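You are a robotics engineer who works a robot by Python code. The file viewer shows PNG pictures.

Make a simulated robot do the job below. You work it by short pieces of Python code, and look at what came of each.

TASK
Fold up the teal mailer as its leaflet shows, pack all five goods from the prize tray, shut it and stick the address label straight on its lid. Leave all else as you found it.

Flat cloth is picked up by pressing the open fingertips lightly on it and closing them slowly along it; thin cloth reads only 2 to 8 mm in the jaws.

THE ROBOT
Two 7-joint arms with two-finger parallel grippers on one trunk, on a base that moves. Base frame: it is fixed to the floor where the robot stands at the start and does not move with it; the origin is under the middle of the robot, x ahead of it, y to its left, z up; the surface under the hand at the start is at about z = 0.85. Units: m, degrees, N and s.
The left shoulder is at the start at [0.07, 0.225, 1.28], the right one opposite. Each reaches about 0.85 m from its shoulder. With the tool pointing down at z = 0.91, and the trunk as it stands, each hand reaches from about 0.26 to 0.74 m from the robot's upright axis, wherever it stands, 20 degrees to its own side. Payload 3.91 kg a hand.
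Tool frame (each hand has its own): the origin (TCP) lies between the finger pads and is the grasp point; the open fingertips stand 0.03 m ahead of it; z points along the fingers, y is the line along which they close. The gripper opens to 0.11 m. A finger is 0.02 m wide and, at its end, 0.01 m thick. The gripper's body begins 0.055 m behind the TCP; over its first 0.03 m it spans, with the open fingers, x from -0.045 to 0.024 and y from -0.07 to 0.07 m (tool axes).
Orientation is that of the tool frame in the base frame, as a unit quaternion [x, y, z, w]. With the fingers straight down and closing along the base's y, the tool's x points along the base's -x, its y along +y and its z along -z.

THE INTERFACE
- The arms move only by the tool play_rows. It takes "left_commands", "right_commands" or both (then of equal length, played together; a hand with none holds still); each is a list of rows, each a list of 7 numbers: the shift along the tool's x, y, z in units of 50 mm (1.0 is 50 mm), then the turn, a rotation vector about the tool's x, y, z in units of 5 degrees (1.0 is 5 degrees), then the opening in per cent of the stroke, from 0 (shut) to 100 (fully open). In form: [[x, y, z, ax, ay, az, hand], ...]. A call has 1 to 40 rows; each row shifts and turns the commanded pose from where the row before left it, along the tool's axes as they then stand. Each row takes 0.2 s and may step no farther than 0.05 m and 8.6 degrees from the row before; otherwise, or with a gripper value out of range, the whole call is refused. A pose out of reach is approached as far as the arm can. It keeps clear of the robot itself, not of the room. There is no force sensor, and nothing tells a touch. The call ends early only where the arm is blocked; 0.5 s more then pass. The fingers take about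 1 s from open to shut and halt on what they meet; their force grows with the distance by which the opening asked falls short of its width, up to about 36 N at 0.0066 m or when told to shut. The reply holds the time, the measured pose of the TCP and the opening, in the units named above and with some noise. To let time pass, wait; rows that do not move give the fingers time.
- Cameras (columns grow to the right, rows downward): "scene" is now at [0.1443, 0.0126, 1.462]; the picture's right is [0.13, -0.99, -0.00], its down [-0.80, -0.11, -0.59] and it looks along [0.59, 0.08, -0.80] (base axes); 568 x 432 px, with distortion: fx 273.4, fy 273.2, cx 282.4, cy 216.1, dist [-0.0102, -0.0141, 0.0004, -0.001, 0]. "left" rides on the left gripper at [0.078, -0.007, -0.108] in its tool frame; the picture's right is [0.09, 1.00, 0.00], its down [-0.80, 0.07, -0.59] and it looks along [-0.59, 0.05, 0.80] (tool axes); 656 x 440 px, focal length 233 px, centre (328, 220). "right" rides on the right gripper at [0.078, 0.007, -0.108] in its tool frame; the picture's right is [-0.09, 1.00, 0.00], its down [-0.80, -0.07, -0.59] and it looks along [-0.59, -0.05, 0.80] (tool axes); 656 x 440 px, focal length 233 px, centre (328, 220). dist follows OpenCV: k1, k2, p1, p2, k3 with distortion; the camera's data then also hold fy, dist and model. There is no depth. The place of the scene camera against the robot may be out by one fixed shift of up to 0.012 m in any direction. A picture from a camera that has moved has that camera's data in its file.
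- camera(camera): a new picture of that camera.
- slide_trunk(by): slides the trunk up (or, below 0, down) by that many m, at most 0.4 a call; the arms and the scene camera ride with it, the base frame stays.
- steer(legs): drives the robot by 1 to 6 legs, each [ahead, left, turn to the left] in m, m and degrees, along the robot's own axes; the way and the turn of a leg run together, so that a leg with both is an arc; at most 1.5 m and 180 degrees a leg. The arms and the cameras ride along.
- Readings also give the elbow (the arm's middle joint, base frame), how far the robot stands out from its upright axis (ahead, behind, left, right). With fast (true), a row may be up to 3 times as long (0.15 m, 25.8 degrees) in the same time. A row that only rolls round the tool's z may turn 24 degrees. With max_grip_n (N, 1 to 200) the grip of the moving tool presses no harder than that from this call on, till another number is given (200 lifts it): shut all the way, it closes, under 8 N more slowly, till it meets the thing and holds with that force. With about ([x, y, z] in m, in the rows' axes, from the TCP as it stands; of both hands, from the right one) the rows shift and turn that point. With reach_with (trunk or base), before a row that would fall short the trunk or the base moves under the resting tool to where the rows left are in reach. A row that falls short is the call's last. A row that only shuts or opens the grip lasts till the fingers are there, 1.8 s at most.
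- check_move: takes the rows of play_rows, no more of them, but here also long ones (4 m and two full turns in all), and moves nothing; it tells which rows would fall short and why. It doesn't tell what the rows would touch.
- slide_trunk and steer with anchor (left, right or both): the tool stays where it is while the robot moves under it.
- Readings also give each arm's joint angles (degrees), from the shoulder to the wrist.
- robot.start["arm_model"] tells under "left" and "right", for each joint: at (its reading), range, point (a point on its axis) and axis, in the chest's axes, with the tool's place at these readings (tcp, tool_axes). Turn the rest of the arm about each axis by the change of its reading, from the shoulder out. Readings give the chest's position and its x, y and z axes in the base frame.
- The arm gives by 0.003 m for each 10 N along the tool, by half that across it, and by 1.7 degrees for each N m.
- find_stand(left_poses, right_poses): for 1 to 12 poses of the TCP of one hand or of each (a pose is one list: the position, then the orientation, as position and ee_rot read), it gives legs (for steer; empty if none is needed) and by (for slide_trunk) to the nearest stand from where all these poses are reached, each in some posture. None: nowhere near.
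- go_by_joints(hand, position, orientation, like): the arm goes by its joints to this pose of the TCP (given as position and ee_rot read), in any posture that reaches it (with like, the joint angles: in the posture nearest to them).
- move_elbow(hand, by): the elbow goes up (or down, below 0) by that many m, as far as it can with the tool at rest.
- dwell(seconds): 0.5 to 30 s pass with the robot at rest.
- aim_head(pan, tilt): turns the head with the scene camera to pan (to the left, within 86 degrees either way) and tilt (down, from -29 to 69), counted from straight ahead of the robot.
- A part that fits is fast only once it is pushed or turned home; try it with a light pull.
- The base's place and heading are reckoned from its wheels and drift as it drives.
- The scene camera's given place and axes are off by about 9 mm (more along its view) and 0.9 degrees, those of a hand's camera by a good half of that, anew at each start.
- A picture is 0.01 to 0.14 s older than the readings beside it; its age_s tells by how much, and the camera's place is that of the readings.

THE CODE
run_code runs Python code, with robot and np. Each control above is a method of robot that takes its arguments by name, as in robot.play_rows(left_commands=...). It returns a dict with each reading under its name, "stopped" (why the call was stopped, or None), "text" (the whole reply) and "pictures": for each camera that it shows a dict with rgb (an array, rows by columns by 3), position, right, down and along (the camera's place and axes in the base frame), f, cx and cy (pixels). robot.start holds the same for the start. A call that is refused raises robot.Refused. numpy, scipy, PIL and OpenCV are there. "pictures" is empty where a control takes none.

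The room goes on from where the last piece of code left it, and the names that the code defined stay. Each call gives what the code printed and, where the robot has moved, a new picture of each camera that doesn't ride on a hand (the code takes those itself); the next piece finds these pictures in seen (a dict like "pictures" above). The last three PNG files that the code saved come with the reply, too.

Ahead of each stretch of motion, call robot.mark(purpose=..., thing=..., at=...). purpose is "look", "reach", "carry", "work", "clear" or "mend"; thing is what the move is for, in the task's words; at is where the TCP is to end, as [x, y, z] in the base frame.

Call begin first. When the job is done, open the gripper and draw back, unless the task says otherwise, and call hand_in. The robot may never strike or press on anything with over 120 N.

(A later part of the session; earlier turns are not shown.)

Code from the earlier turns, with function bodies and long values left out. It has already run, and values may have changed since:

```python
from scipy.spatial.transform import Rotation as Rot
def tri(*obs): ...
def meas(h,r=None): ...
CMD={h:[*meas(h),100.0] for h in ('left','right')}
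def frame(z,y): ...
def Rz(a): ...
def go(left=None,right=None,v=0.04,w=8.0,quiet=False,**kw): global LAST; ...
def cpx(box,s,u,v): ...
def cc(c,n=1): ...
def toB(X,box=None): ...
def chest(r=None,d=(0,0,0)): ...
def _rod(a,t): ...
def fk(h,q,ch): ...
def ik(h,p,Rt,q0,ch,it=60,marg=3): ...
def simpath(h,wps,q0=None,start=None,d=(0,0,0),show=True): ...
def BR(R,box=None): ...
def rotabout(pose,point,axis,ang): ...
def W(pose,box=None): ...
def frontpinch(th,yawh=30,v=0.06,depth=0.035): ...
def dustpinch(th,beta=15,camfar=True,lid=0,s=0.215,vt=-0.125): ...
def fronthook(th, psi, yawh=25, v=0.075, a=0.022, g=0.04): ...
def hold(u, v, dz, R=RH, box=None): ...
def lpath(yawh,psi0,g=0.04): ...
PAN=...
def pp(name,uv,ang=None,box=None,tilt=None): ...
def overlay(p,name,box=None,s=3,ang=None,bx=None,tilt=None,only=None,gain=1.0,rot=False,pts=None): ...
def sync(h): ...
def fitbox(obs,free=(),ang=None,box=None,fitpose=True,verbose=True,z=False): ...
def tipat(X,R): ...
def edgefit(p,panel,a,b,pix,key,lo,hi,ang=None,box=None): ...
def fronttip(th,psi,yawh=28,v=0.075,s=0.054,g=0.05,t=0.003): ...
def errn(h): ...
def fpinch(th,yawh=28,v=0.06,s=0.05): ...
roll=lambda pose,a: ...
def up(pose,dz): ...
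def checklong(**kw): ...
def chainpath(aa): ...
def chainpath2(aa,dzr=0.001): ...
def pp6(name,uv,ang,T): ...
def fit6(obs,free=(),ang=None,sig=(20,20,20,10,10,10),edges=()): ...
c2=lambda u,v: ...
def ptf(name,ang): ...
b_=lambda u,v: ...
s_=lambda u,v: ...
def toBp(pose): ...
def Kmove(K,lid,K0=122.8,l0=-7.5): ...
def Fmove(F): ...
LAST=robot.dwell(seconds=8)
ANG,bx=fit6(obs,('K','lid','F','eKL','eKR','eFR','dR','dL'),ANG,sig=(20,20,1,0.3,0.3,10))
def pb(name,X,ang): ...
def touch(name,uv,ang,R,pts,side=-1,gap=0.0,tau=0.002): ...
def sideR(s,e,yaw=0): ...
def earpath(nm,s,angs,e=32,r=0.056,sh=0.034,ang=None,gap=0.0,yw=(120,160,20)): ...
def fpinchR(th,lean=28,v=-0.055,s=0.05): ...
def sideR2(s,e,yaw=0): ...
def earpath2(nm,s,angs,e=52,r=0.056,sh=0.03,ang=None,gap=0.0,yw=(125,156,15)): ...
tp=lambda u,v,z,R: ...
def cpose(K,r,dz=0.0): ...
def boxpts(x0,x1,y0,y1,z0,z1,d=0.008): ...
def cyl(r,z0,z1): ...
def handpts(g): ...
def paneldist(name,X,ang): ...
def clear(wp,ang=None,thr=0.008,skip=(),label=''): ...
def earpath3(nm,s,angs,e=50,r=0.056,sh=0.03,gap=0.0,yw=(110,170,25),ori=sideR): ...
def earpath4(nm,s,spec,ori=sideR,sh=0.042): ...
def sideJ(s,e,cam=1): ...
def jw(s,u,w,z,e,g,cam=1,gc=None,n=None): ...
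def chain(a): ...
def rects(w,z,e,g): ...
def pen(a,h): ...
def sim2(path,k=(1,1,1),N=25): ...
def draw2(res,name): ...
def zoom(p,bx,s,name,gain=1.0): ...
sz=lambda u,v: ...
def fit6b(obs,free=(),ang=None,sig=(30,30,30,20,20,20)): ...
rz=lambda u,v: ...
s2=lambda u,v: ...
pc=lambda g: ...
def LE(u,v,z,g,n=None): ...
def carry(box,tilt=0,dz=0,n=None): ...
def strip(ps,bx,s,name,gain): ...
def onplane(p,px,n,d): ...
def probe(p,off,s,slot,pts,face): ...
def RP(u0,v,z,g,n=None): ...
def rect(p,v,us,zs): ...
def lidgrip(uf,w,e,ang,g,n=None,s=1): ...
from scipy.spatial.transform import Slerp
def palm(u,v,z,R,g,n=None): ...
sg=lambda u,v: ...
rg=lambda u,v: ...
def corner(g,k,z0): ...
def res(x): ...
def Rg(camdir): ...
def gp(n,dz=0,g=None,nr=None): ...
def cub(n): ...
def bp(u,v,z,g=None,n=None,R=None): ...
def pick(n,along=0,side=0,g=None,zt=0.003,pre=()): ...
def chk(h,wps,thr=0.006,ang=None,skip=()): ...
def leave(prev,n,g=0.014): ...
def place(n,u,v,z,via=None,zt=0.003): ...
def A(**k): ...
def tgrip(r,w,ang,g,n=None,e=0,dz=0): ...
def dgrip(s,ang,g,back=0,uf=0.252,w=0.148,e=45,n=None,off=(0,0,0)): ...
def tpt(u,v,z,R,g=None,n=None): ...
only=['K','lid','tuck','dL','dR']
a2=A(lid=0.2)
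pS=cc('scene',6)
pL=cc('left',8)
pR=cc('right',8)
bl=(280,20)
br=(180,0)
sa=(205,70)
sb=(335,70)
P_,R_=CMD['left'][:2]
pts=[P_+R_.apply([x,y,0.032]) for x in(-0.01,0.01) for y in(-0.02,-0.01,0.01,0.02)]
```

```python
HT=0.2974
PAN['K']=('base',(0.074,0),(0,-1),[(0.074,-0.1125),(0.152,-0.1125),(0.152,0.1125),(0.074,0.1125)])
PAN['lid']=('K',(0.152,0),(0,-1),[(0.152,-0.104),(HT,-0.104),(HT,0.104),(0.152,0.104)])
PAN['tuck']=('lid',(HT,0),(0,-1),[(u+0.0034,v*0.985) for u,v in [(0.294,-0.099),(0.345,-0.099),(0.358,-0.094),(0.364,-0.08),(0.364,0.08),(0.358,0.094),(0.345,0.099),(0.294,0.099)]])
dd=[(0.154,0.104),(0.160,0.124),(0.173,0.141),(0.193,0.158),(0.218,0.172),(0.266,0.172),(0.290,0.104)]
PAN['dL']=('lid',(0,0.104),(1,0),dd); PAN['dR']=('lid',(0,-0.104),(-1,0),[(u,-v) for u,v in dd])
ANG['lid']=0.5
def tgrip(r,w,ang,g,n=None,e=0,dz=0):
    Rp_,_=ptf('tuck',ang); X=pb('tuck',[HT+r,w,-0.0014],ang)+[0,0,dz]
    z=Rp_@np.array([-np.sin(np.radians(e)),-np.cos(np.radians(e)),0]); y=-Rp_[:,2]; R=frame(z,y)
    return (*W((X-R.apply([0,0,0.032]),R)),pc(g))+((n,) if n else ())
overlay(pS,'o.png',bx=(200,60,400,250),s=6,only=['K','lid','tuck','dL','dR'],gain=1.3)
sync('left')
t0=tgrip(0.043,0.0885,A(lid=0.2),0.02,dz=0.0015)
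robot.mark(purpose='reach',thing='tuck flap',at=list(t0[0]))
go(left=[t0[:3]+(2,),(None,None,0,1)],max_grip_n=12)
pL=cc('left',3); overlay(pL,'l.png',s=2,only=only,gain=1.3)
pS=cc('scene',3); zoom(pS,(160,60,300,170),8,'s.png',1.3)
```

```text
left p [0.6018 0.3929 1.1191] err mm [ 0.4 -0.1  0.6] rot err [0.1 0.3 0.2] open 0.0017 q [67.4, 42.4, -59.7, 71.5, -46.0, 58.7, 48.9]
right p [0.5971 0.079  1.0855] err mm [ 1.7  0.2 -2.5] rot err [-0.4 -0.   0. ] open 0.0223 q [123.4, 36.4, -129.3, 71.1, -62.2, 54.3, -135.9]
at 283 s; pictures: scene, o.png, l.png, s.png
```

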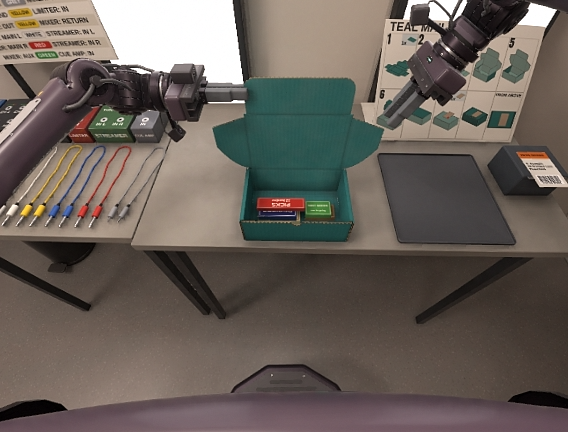

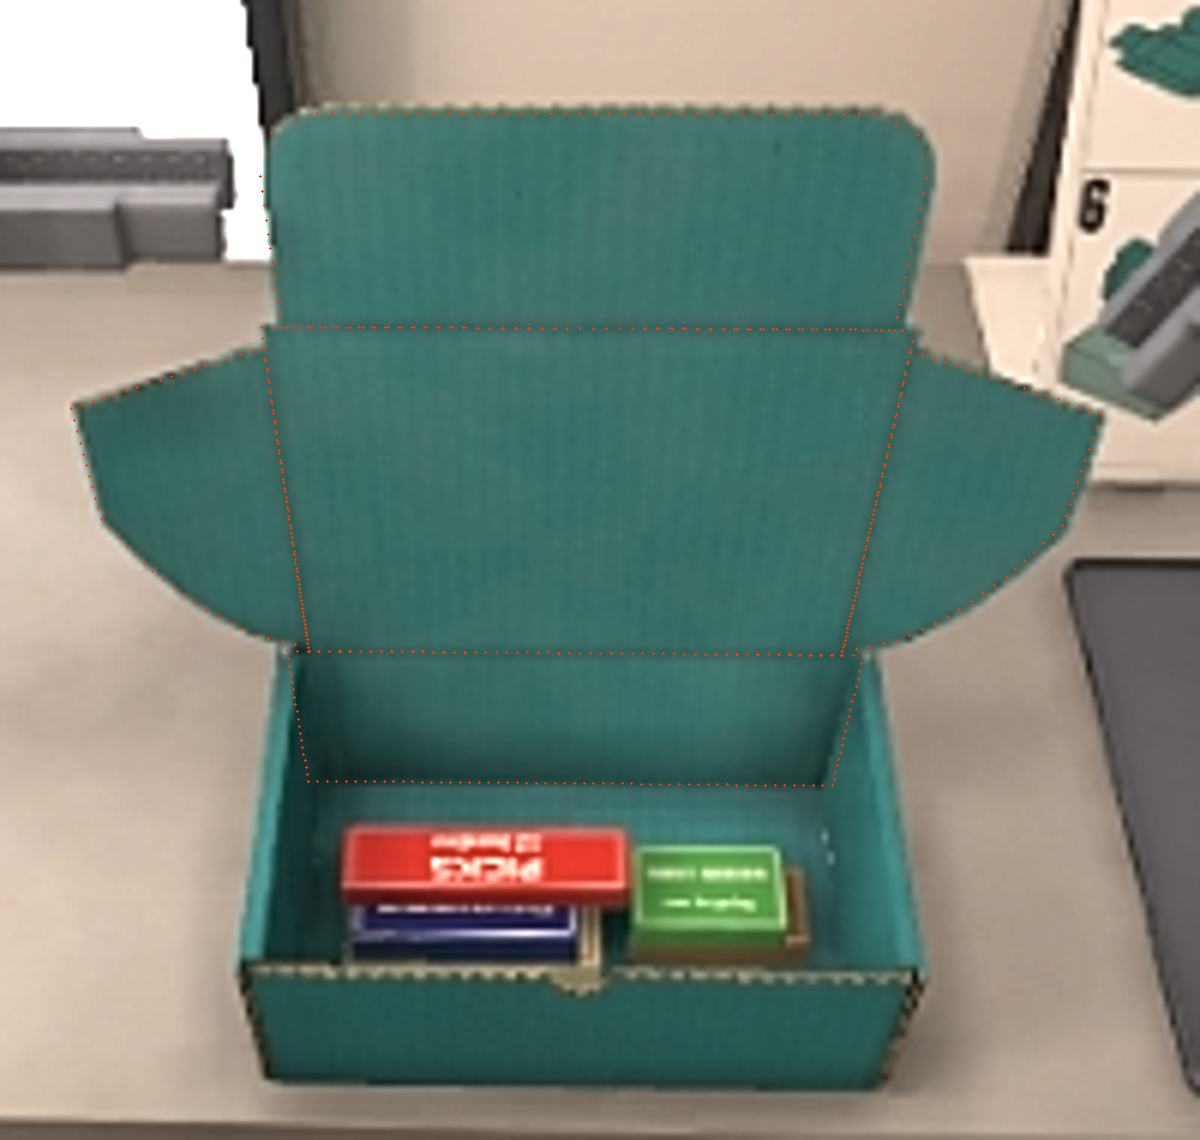

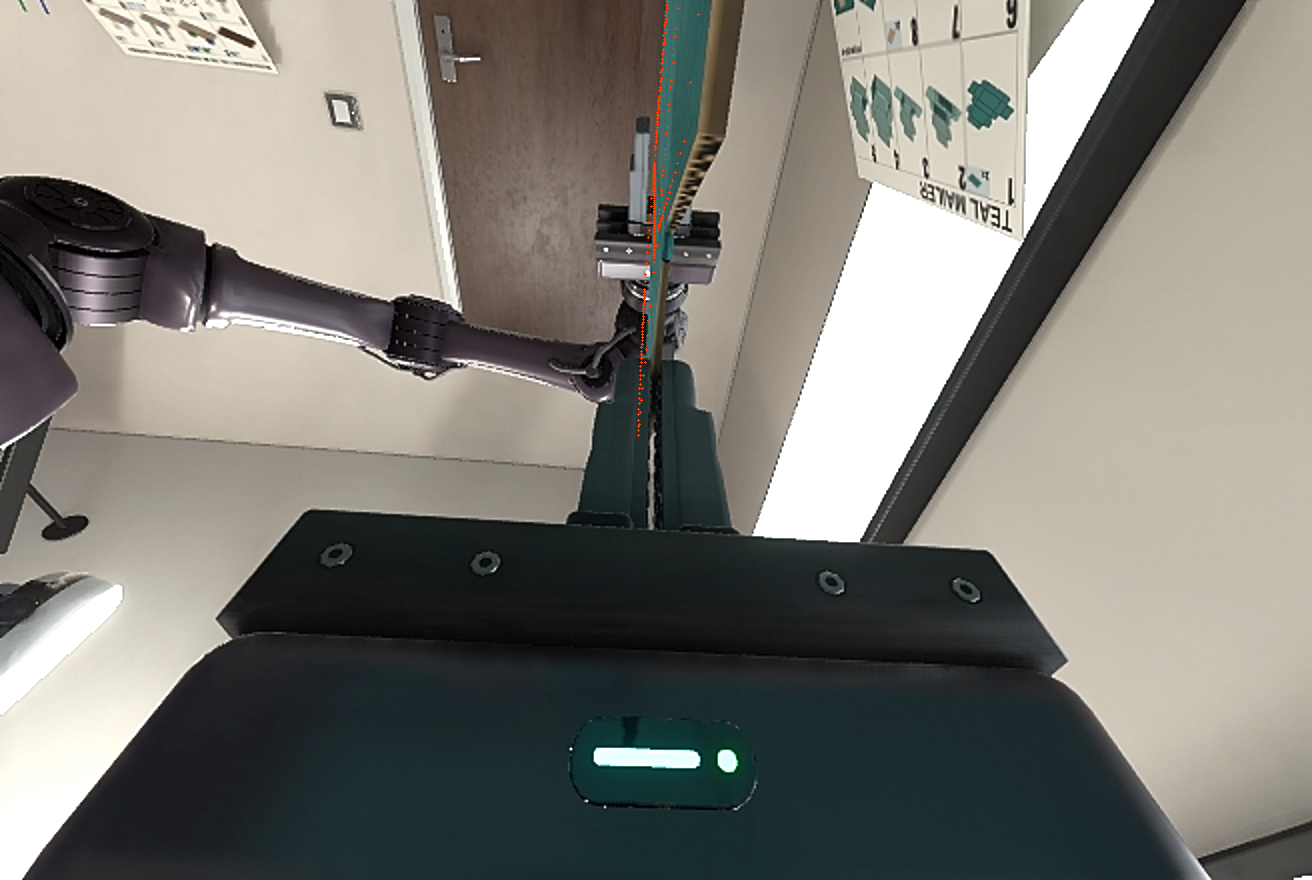

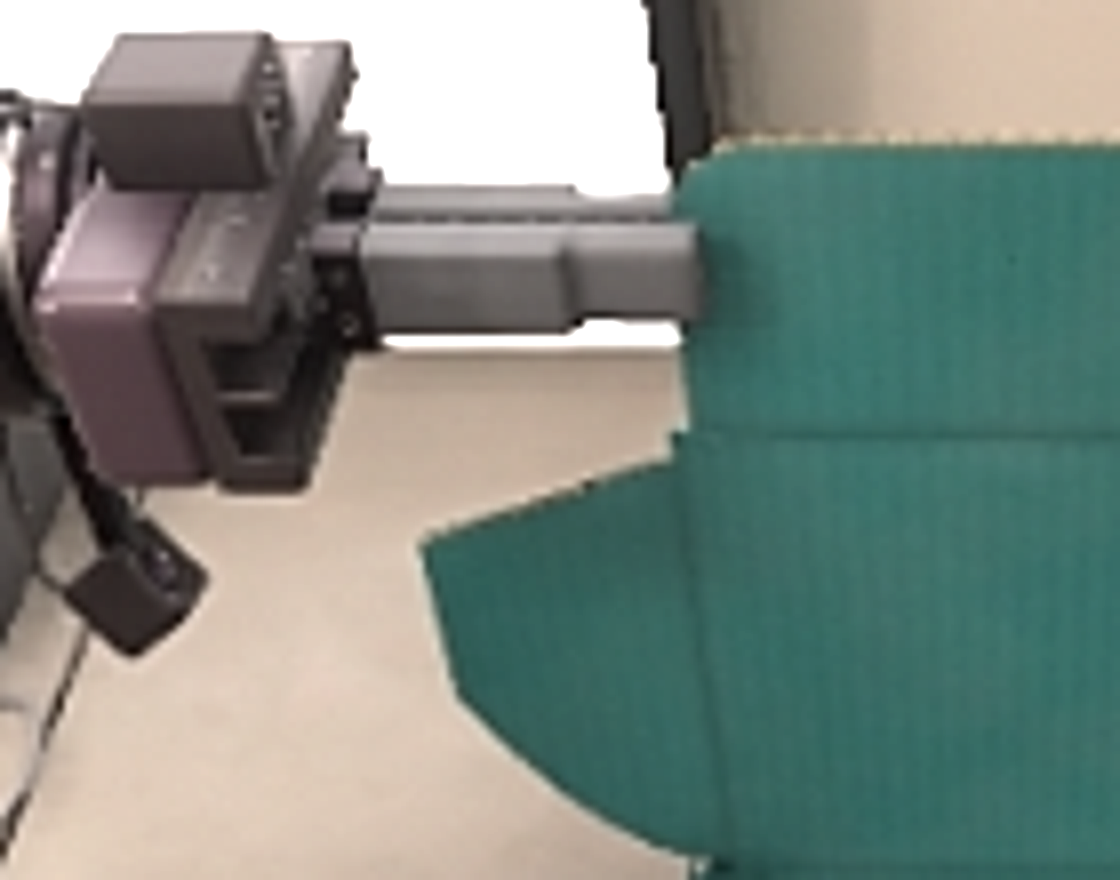

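```python
def tk(t,g=0,**k): return tgrip(0.043,0.0885,A(tuck=t,lid=0.2+min(t,60)/60*2.0),g,dz=0.0015,**k)
wl=[tk(t,n=1) for t in np.arange(7.7,101,7.7)]
robot.mark(purpose='work',thing='tuck flap',at=list(tk(138)[0]))
ok=go(left=wl,w=8.5)
a3=A(tuck=100,lid=2.2)
pS=cc('scene',3); overlay(pS,'o.png',bx=(160,60,400,250),s=5,only=['F','K','lid','tuck','dL','dR','sL','sR'],gain=1.3,ang=a3)
pR=cc('right',2); overlay(pR,'r.png',s=2,only=['F','K','lid','tuck','dL','dR','sL','sR'],gain=1.2,ang=a3)
pL=cc('left',2); overlay(pL,'l.png',s=2,only=['F','K','lid','tuck','dL','dR','sL','sR'],gain=1.2,ang=a3)
```

```text
left p [0.5546 0.3936 1.0671] err mm [ 1.  -1.   0.1] rot err [ 0.   0.5 -0.1] open 0.0033 q [68.9, 53.5, -81.2, 86.1, -11.4, 59.3, -34.7]
right p [0.5971 0.0795 1.0852] err mm [ 1.7  0.7 -2.8] rot err [-0.4 -0.   0. ] open 0.0223 q [123.5, 36.3, -129.3, 71.0, -62.2, 54.4, -135.9]
at 286 s; pictures: scene, o.png, r.png, l.png
```

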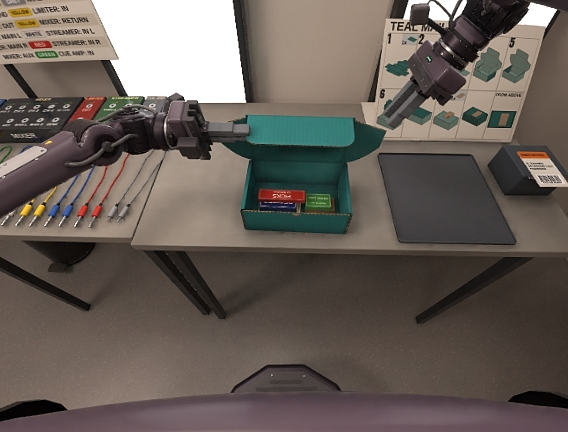

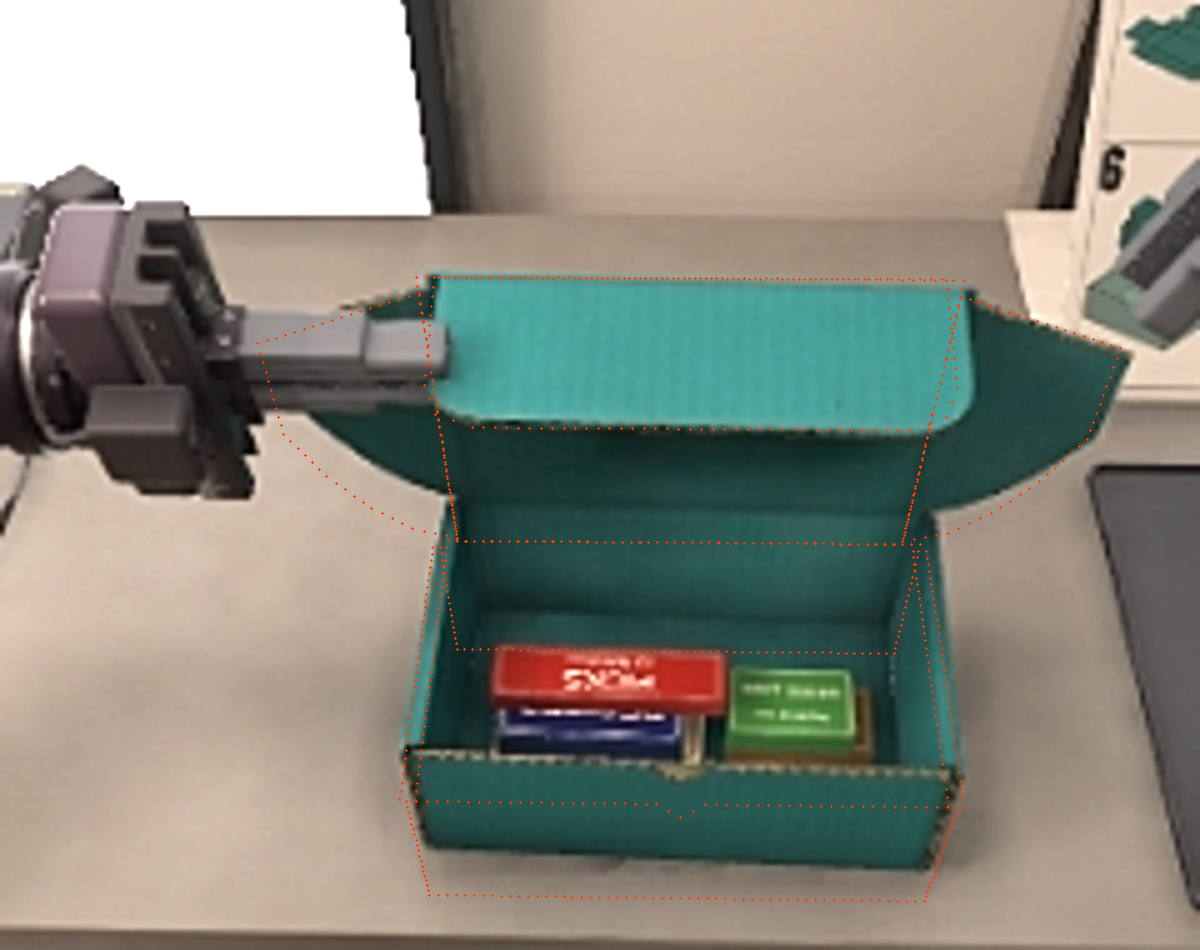

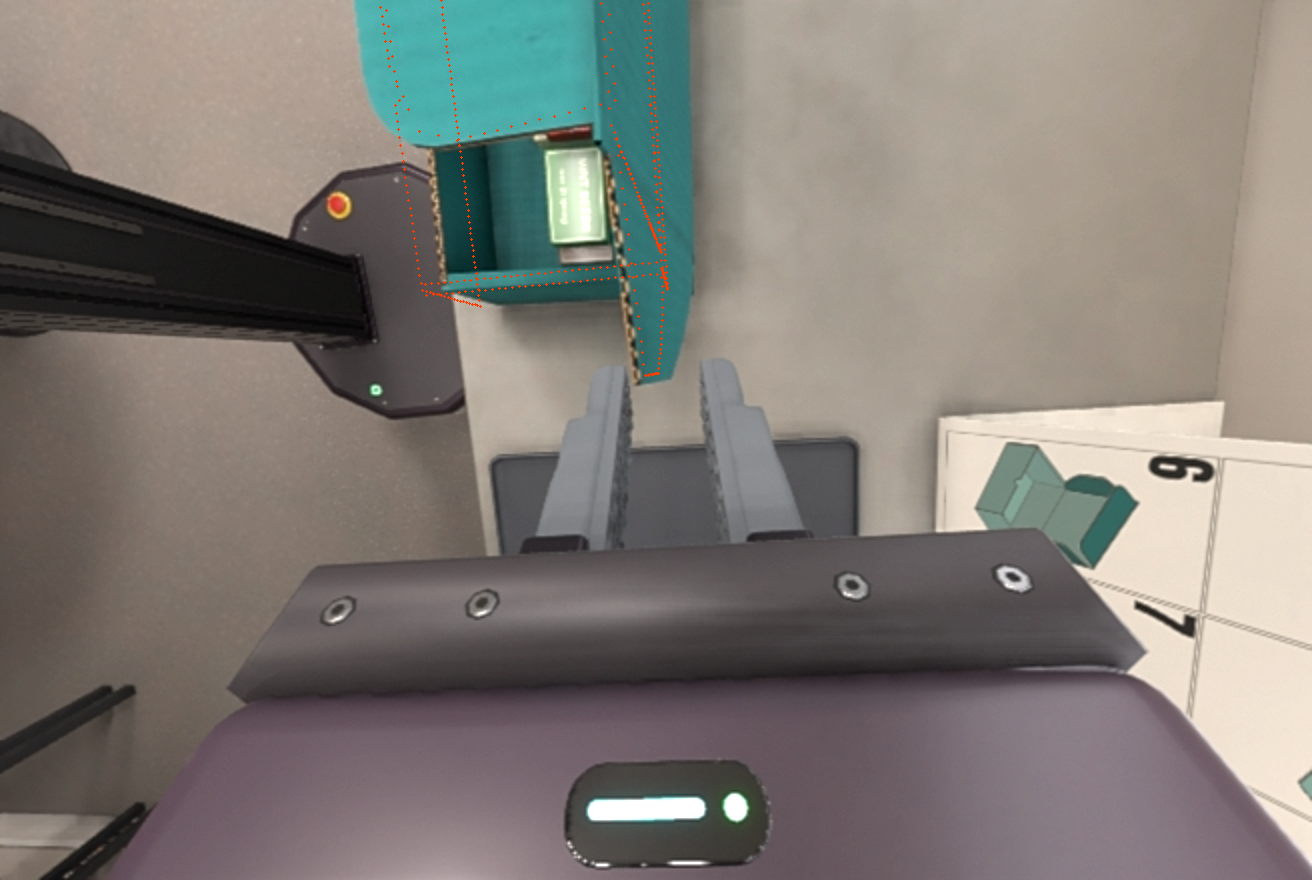

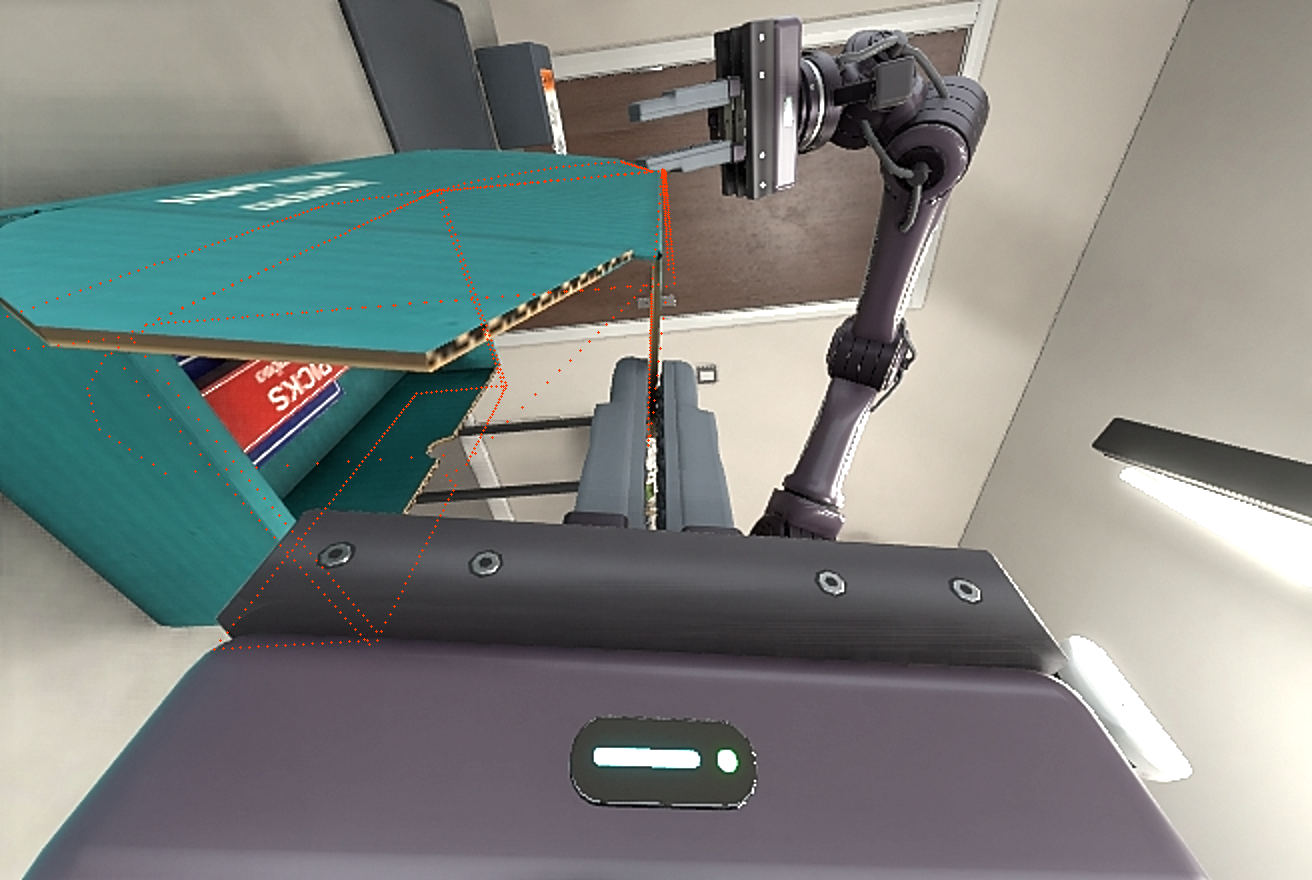

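```python
pS=cc('scene',5); pR=cc('right',4); pL=cc('left',4)
so=(160,60); m=-0.0014
obs=[(pS,'F',(-0.152,0.1125,m),cpx(so,5,412,749)),(pS,'F',(-0.152,-0.1125,m),cpx(so,5,950,771)),
(pS,'F',(-0.074,0.1125,-0.0028),cpx(so,5,430,848)),(pS,'F',(-0.074,-0.1125,-0.0028),cpx(so,5,927,868)),
(pS,'lid',(HT,0.104,m),cpx(so,5,429,276)),(pS,'lid',(HT,-0.104,m),cpx(so,5,972,291)),(pS,'dR',(0.266,-0.172,m),cpx(so,5,1131,355)),
(pR,'F',(-0.152,-0.1125,m),c2(443,286)),(pR,'dR',(0.266,-0.172,m),c2(637,383)),
(pL,'dL',(0.266,0.172,m),c2(430,361)),(pL,'dL',(0.218,0.172,m),c2(46,337)),(pL,'lid',(HT,0.104,m),c2(660,255))]
edges=[(pS,'K',(0.152,0.1,0),(0.152,-0.1,0),cpx(so,5,520,505)),(pS,'K',(0.152,0.1,0),(0.152,-0.1,0),cpx(so,5,880,513)),(pS,'K',(0.0755,0.1,0),(0.0755,-0.1,0),cpx(so,5,520,609)),(pS,'K',(0.0755,0.1,0),(0.0755,-0.1,0),cpx(so,5,860,620))]
a4,bx4=fit6(obs,free=('lid','K'),ang=a3,edges=edges)
zoom(pS,(220,140,370,250),8,'s.png',1.5); zoom(pR,(200,40,380,200),6,'r.png',1.3)
```

```text
c [0.5415 0.2725 0.8526] roll,pitch [-0.6  0.4] yaw -4.7 {'lid': 9.9, 'K': 90.2} res [-1.0, -0.3, -0.4, 0.1, 0.2, 0.1, -1.9, 0.7, -1.0, -0.4, -0.4, -0.6, -0.7, -0.7, 0.5, -1.8, 0.6, -0.4, -4.3, 0.1, 3.1, -0.8, 0.1, 1.0, 0.1, -0.7, -0.3, -0.7]
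at 286 s; pictures: s.png, r.png
```

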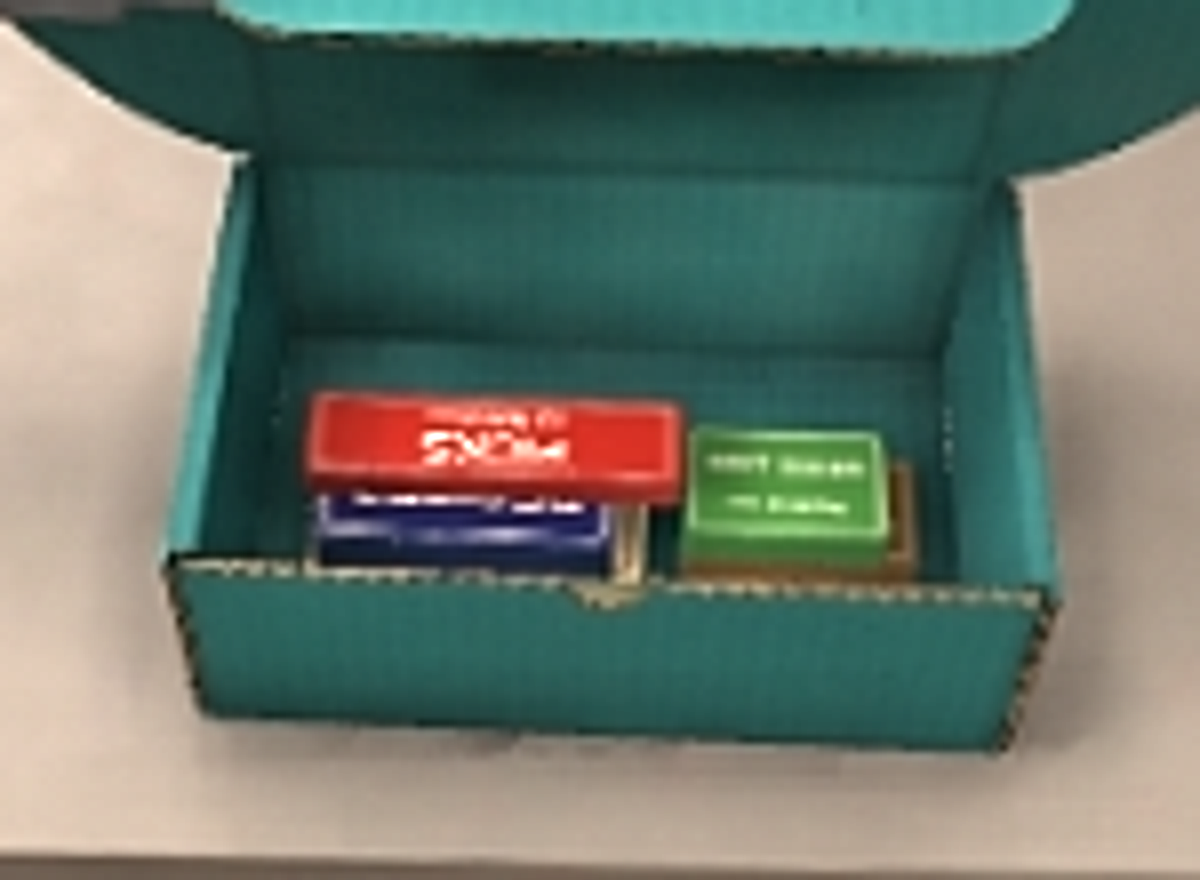

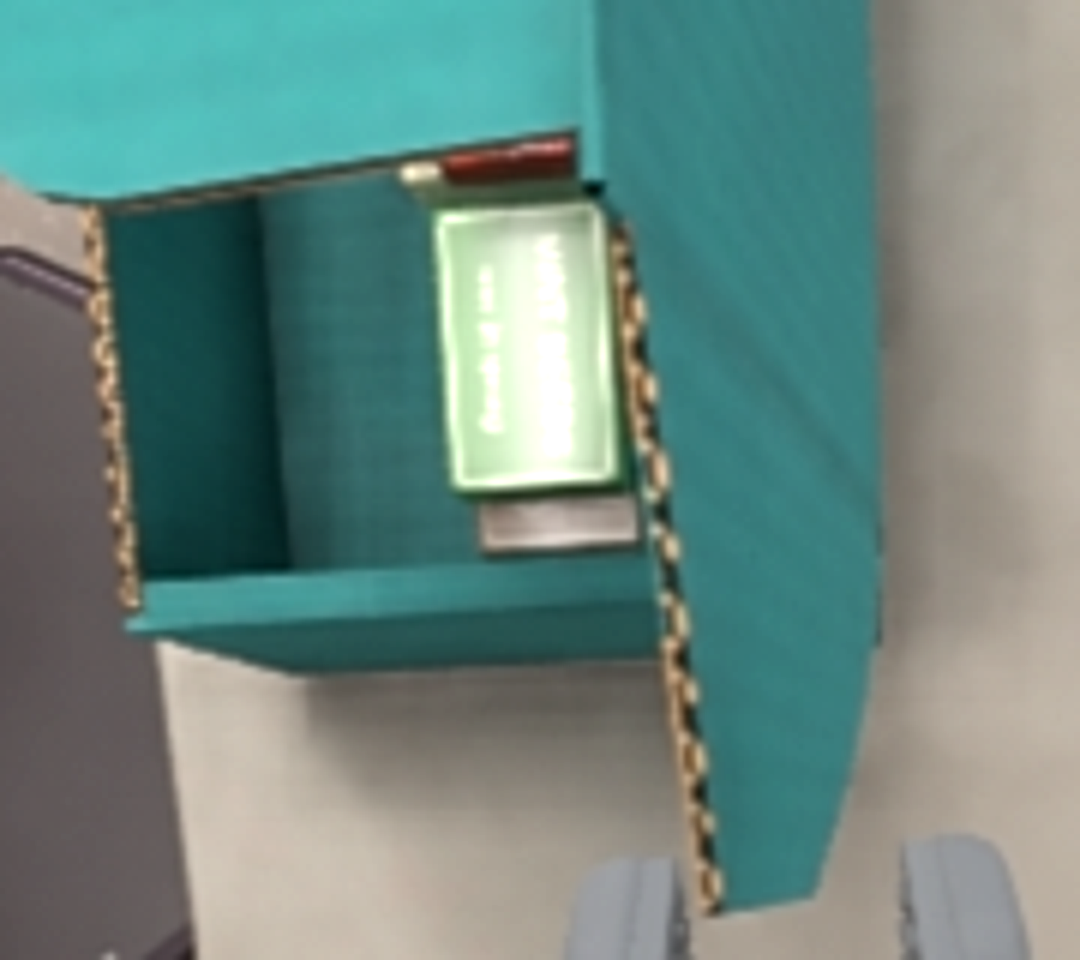

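```python
BOX=[np.array([0.5415,0.2725,0.852]),-4.7]; ANG.update(lid=9.9,K=90.2,tuck=88)
GK=dict(uf=0.252,w=0.158,e=62)
sync('right')
wr=[dgrip(-1,ANG,0.022,back=0.036,**GK),dgrip(-1,ANG,0.022,n=2,**GK)]
print(chk('right',wr,thr=0.004))
robot.mark(purpose='reach',thing='right dust flap',at=list(wr[-1][0]))
ok=go(right=wr)
pR=cc('right',3); overlay(pR,'r.png',s=2,only=['F','K','lid','tuck','dL','dR','sL','sR'],gain=1.2)
pS=cc('scene',3); overlay(pS,'o.png',bx=(160,60,420,250),s=5,only=['F','K','lid','tuck','dL','dR','sL','sR'],gain=1.3)
hp=pp('lid',[(HT,0.0,-0.0014)])[0]; ax=Rz(BOX[1]).apply([0,-1,0])
for d in (0,15,30,40,48):
    p_,R_=rotabout(meas('left'),hp,ax,d); clear((p_,R_,3),A(tuck=88+d),thr=0.012,skip=('tuck',),label=str(d))
```

```text
clear
True
left p [0.5534 0.3919 1.0651] err mm [-0.2 -2.7 -1.9] rot err [0.2 0.5 0. ] open 0.0026 q [68.8, 53.5, -81.3, 86.2, -11.3, 59.1, -34.7]
right p [0.5774 0.0968 1.0557] err mm [-1.   0.9  0.8] rot err [ 0.1 -0.  -0. ] open 0.0223 q [122.0, 50.8, -122.1, 92.4, -52.4, 31.1, -127.1]
0 [0.004 0.09  0.213] []
15 [0.007 0.09  0.202] ['body-dL 9']
30 [0.013 0.09  0.192] ['body-dL 4']
40 [0.018 0.09  0.186] ['body-dL 4']
48 [0.023 0.09  0.182] ['body-dL 3', 'shanks-dL 9']
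at 288 s; pictures: scene, r.png, o.png
```

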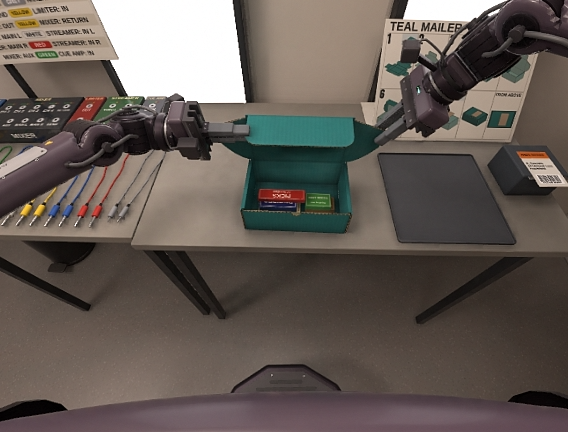

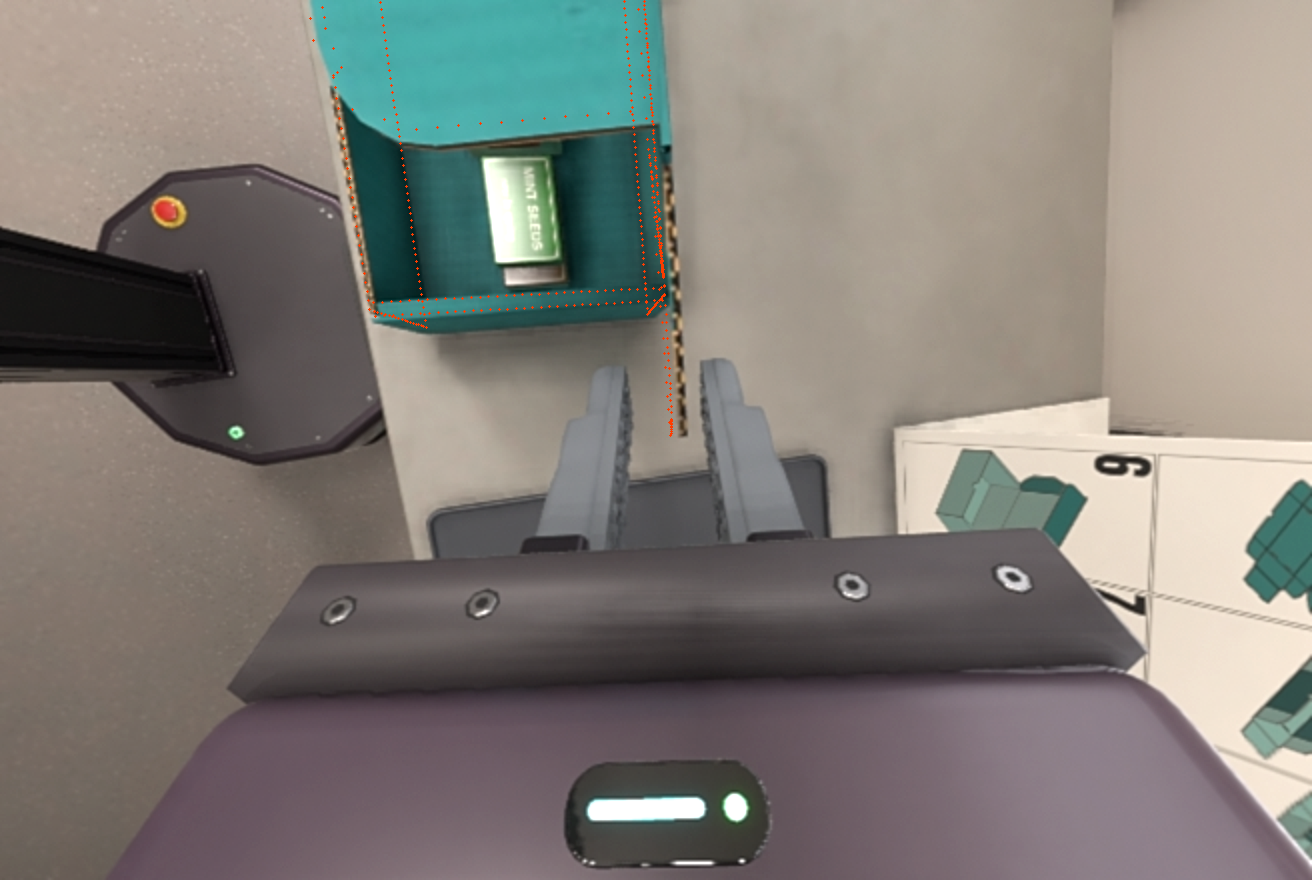

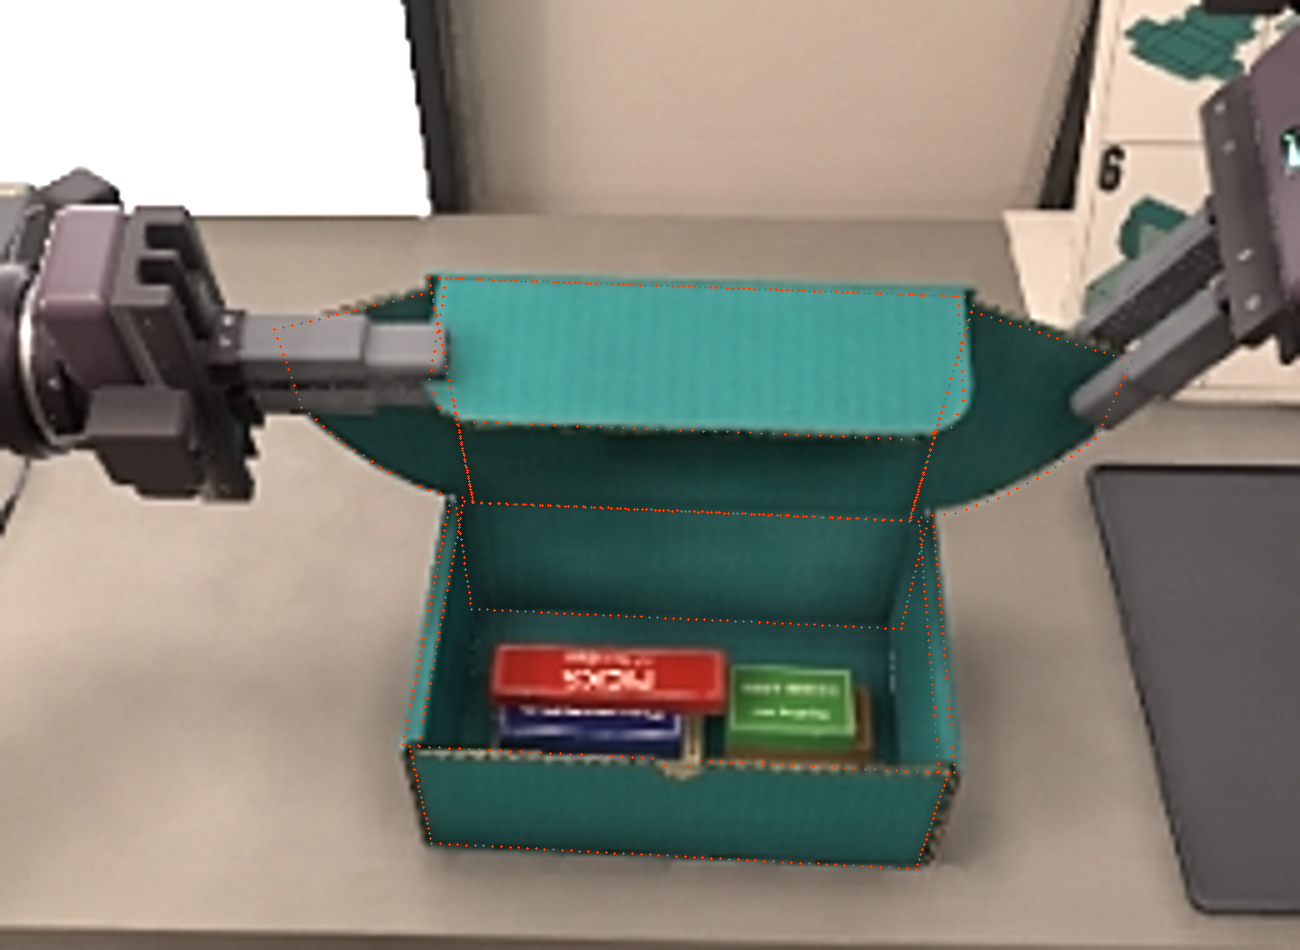

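```python
uhat=Rz(BOX[1]).apply([1,0,0])
robot.mark(purpose='reach',thing='right dust flap',at=list(CMD['right'][0]+0.003*uhat))
go(right=[(CMD['right'][0]+0.003*uhat,None,None,1),(None,None,0,1)],max_grip_n=32,quiet=True)
print('right grip',LAST['right_opening'],errn('right'))
L0=(CMD['left'][0].copy(),CMD['left'][1])
hp=pp('lid',[(HT,0.09,-0.0014)])[0]+0.0005*uhat+(CMD['left'][0]-meas('left')[0])*0.5
wl=[(*rotabout(L0,hp,ax,d),0,1) for d in np.linspace(0,46,7)[1:]]
robot.mark(purpose='work',thing='tuck flap',at=list(wl[-1][0]))
go(left=wl,max_grip_n=25)
a3=A(tuck=134)
pS=cc('scene',3); overlay(pS,'o.png',bx=(160,60,420,250),s=5,only=['F','K','lid','tuck','dL','dR','sL','sR'],gain=1.3,ang=a3)
pR=cc('right',2); overlay(pR,'r.png',s=2,only=['F','K','lid','tuck','dL','dR','sL','sR'],gain=1.2,ang=a3)
pL=cc('left',2); overlay(pL,'l.png',s=2,only=['F','K','lid','tuck','dL','dR','sL','sR'],gain=1.2,ang=a3)
```

```text
right grip 0.0017 [-0.1  1.   0.7]
left p [0.5731 0.3915 1.0359] err mm [ 1.2 -1.6  0.7] rot err [ 0.1  0.3 -0. ] open 0.0022 q [71.0, 48.1, -91.8, 77.2, 4.4, 64.3, -73.5]
right p [0.5796 0.0972 1.0555] err mm [-1.8  1.6  0.6] rot err [ 0.1  0.1 -0. ] open 0.0017 q [121.8, 50.3, -122.0, 91.7, -52.5, 31.4, -127.3]
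at 292 s; pictures: scene, o.png, r.png, l.png
```

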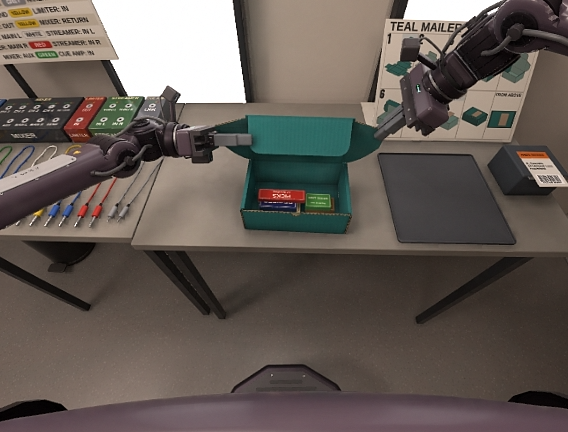

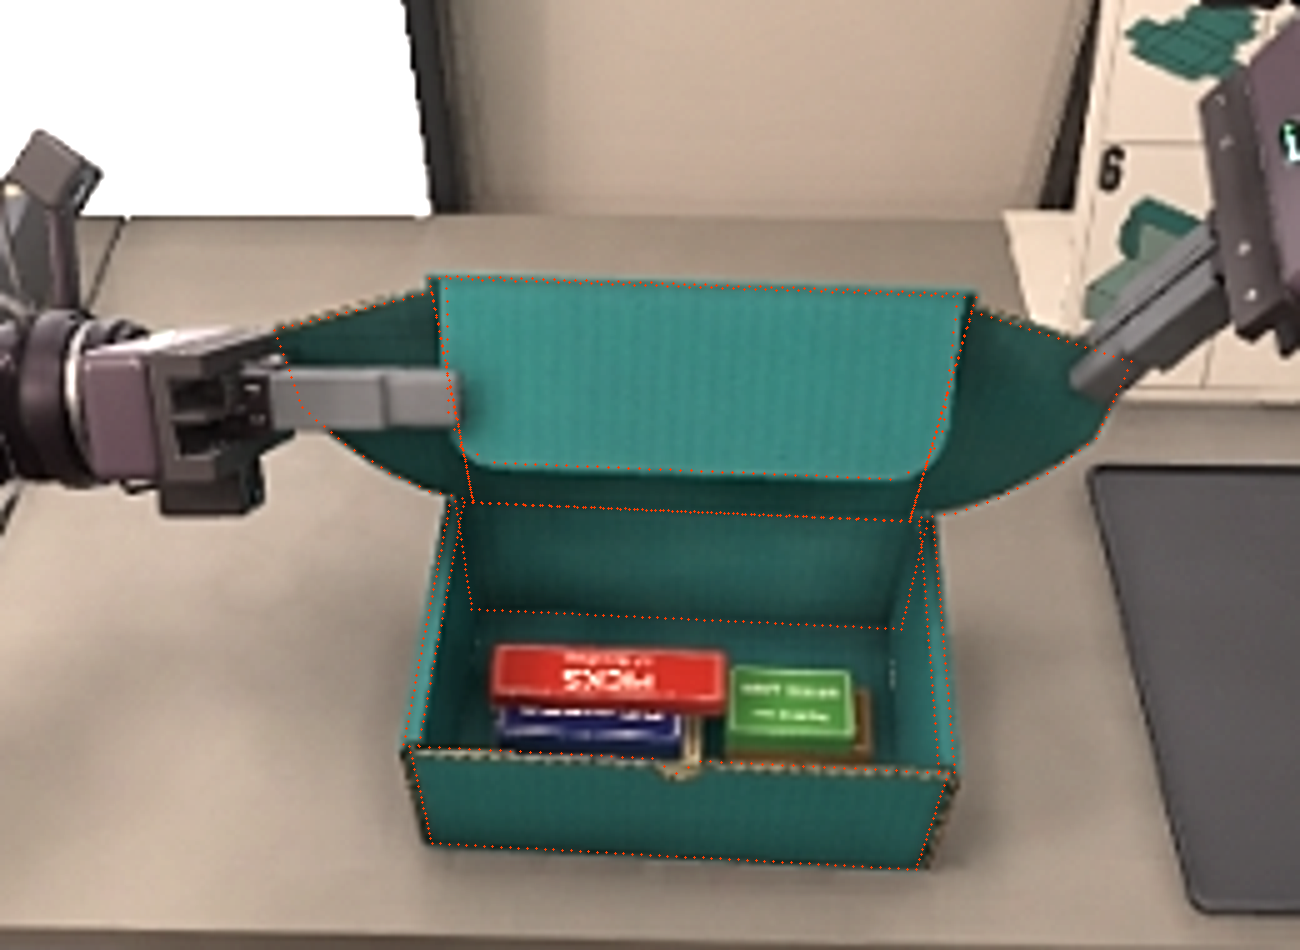

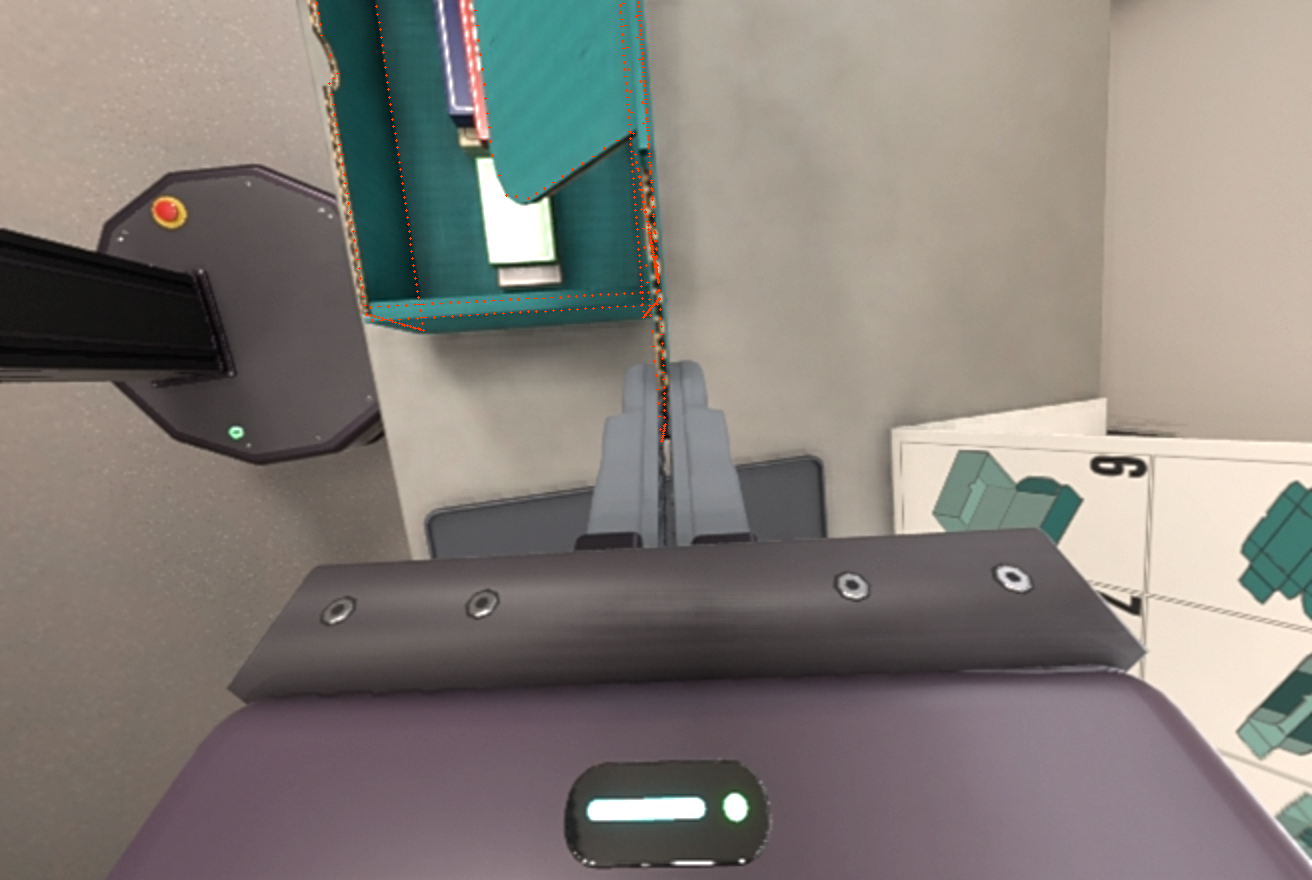

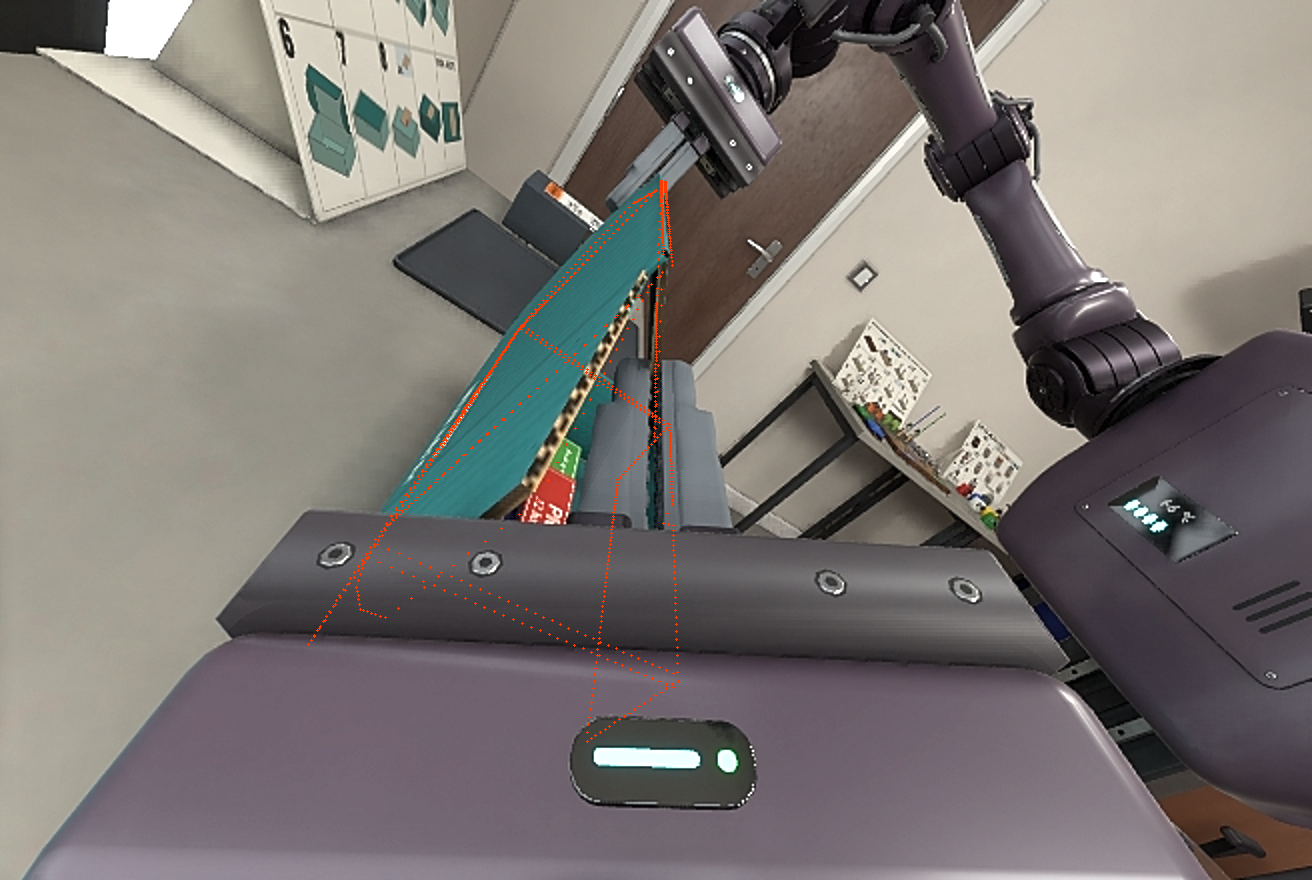

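```python
wl=[(*rotabout(L0,hp,ax,d),0,1) for d in [52,53]+list(np.linspace(53,-10,9)[1:])]
rel=wl[-1]; zt_=rel[1].apply([0,0,1])
a5=A(tuck=72)
preL=dgrip(1,a5,0.022,back=0.036,**GK)
sl=Slerp([0,1],Rot.concatenate([rel[1],preL[1]]))
w2=[(rel[0],rel[1],pc(0.022),1),(rel[0]-0.022*zt_+[0,0,0.002],rel[1],pc(0.022),1),tpt(0.022,0.155,0.232,sl(0.45),0.022),preL]
save=CMD['left']; CMD['left']=[rel[0],rel[1],0]
chk('left',w2,thr=0.008,ang=a5); simpath('left',w2,start=CMD['left'])
CMD['left']=save
go(left=wl,w=8.5,quiet=True)
robot.mark(purpose='reach',thing='left dust flap',at=list(preL[0]))
go(left=w2[:1],quiet=True)
go(left=w2[1:],w=8.5)
ANG['tuck']=72
al=['F','K','lid','tuck','dL','dR','sL','sR']
pS=cc('scene',3); overlay(pS,'o.png',bx=(160,60,420,250),s=5,only=al,gain=1.3)
pR=cc('right',2); overlay(pR,'r.png',s=2,only=al,gain=1.2)
pL=cc('left',2); overlay(pL,'l.png',s=2,only=al,gain=1.2)
```

```text
0 [0.003 0.093 0.223] ['tips-tuck 5']
left [0.553 0.395 1.075] q [ 68.  53. -78.  85. -16.  59. -27.] err 0.0mm 0.0deg elbow [0.25 0.76 1.14] wrist [0.56 0.58 1.08]
left [0.554 0.417 1.077] q [ 69.  55. -78.  84. -16.  62. -27.] err 0.0mm 0.0deg elbow [0.25 0.76 1.15] wrist [0.56 0.61 1.08]
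left [0.583 0.452 1.099] q [ 111.   41. -123.   70.  -23.   76.  -70.] err 0.0mm 0.0deg elbow [0.29 0.71 1.28] wrist [0.62 0.61 1.19]
left [0.603 0.458 1.086] q [ 133.   31. -144.   84.  -27.   48. -116.] err 0.0mm 0.0deg elbow [0.27 0.67 1.38] wrist [0.58 0.55 1.25]
left p [0.6033 0.457  1.085 ] err mm [ 0.7 -1.  -1.2] rot err [-0.1  0.1 -0. ] open 0.0221 q [130.7, 33.8, -138.2, 84.7, -34.1, 46.1, -120.5]
right p [0.5802 0.0966 1.0549] err mm [-1.2  1.   0. ] rot err [-0.   0.3 -0.2] open 0.0017 q [121.7, 50.0, -122.1, 91.4, -52.6, 31.5, -127.2]
at 299 s; pictures: scene, o.png, r.png, l.png
```

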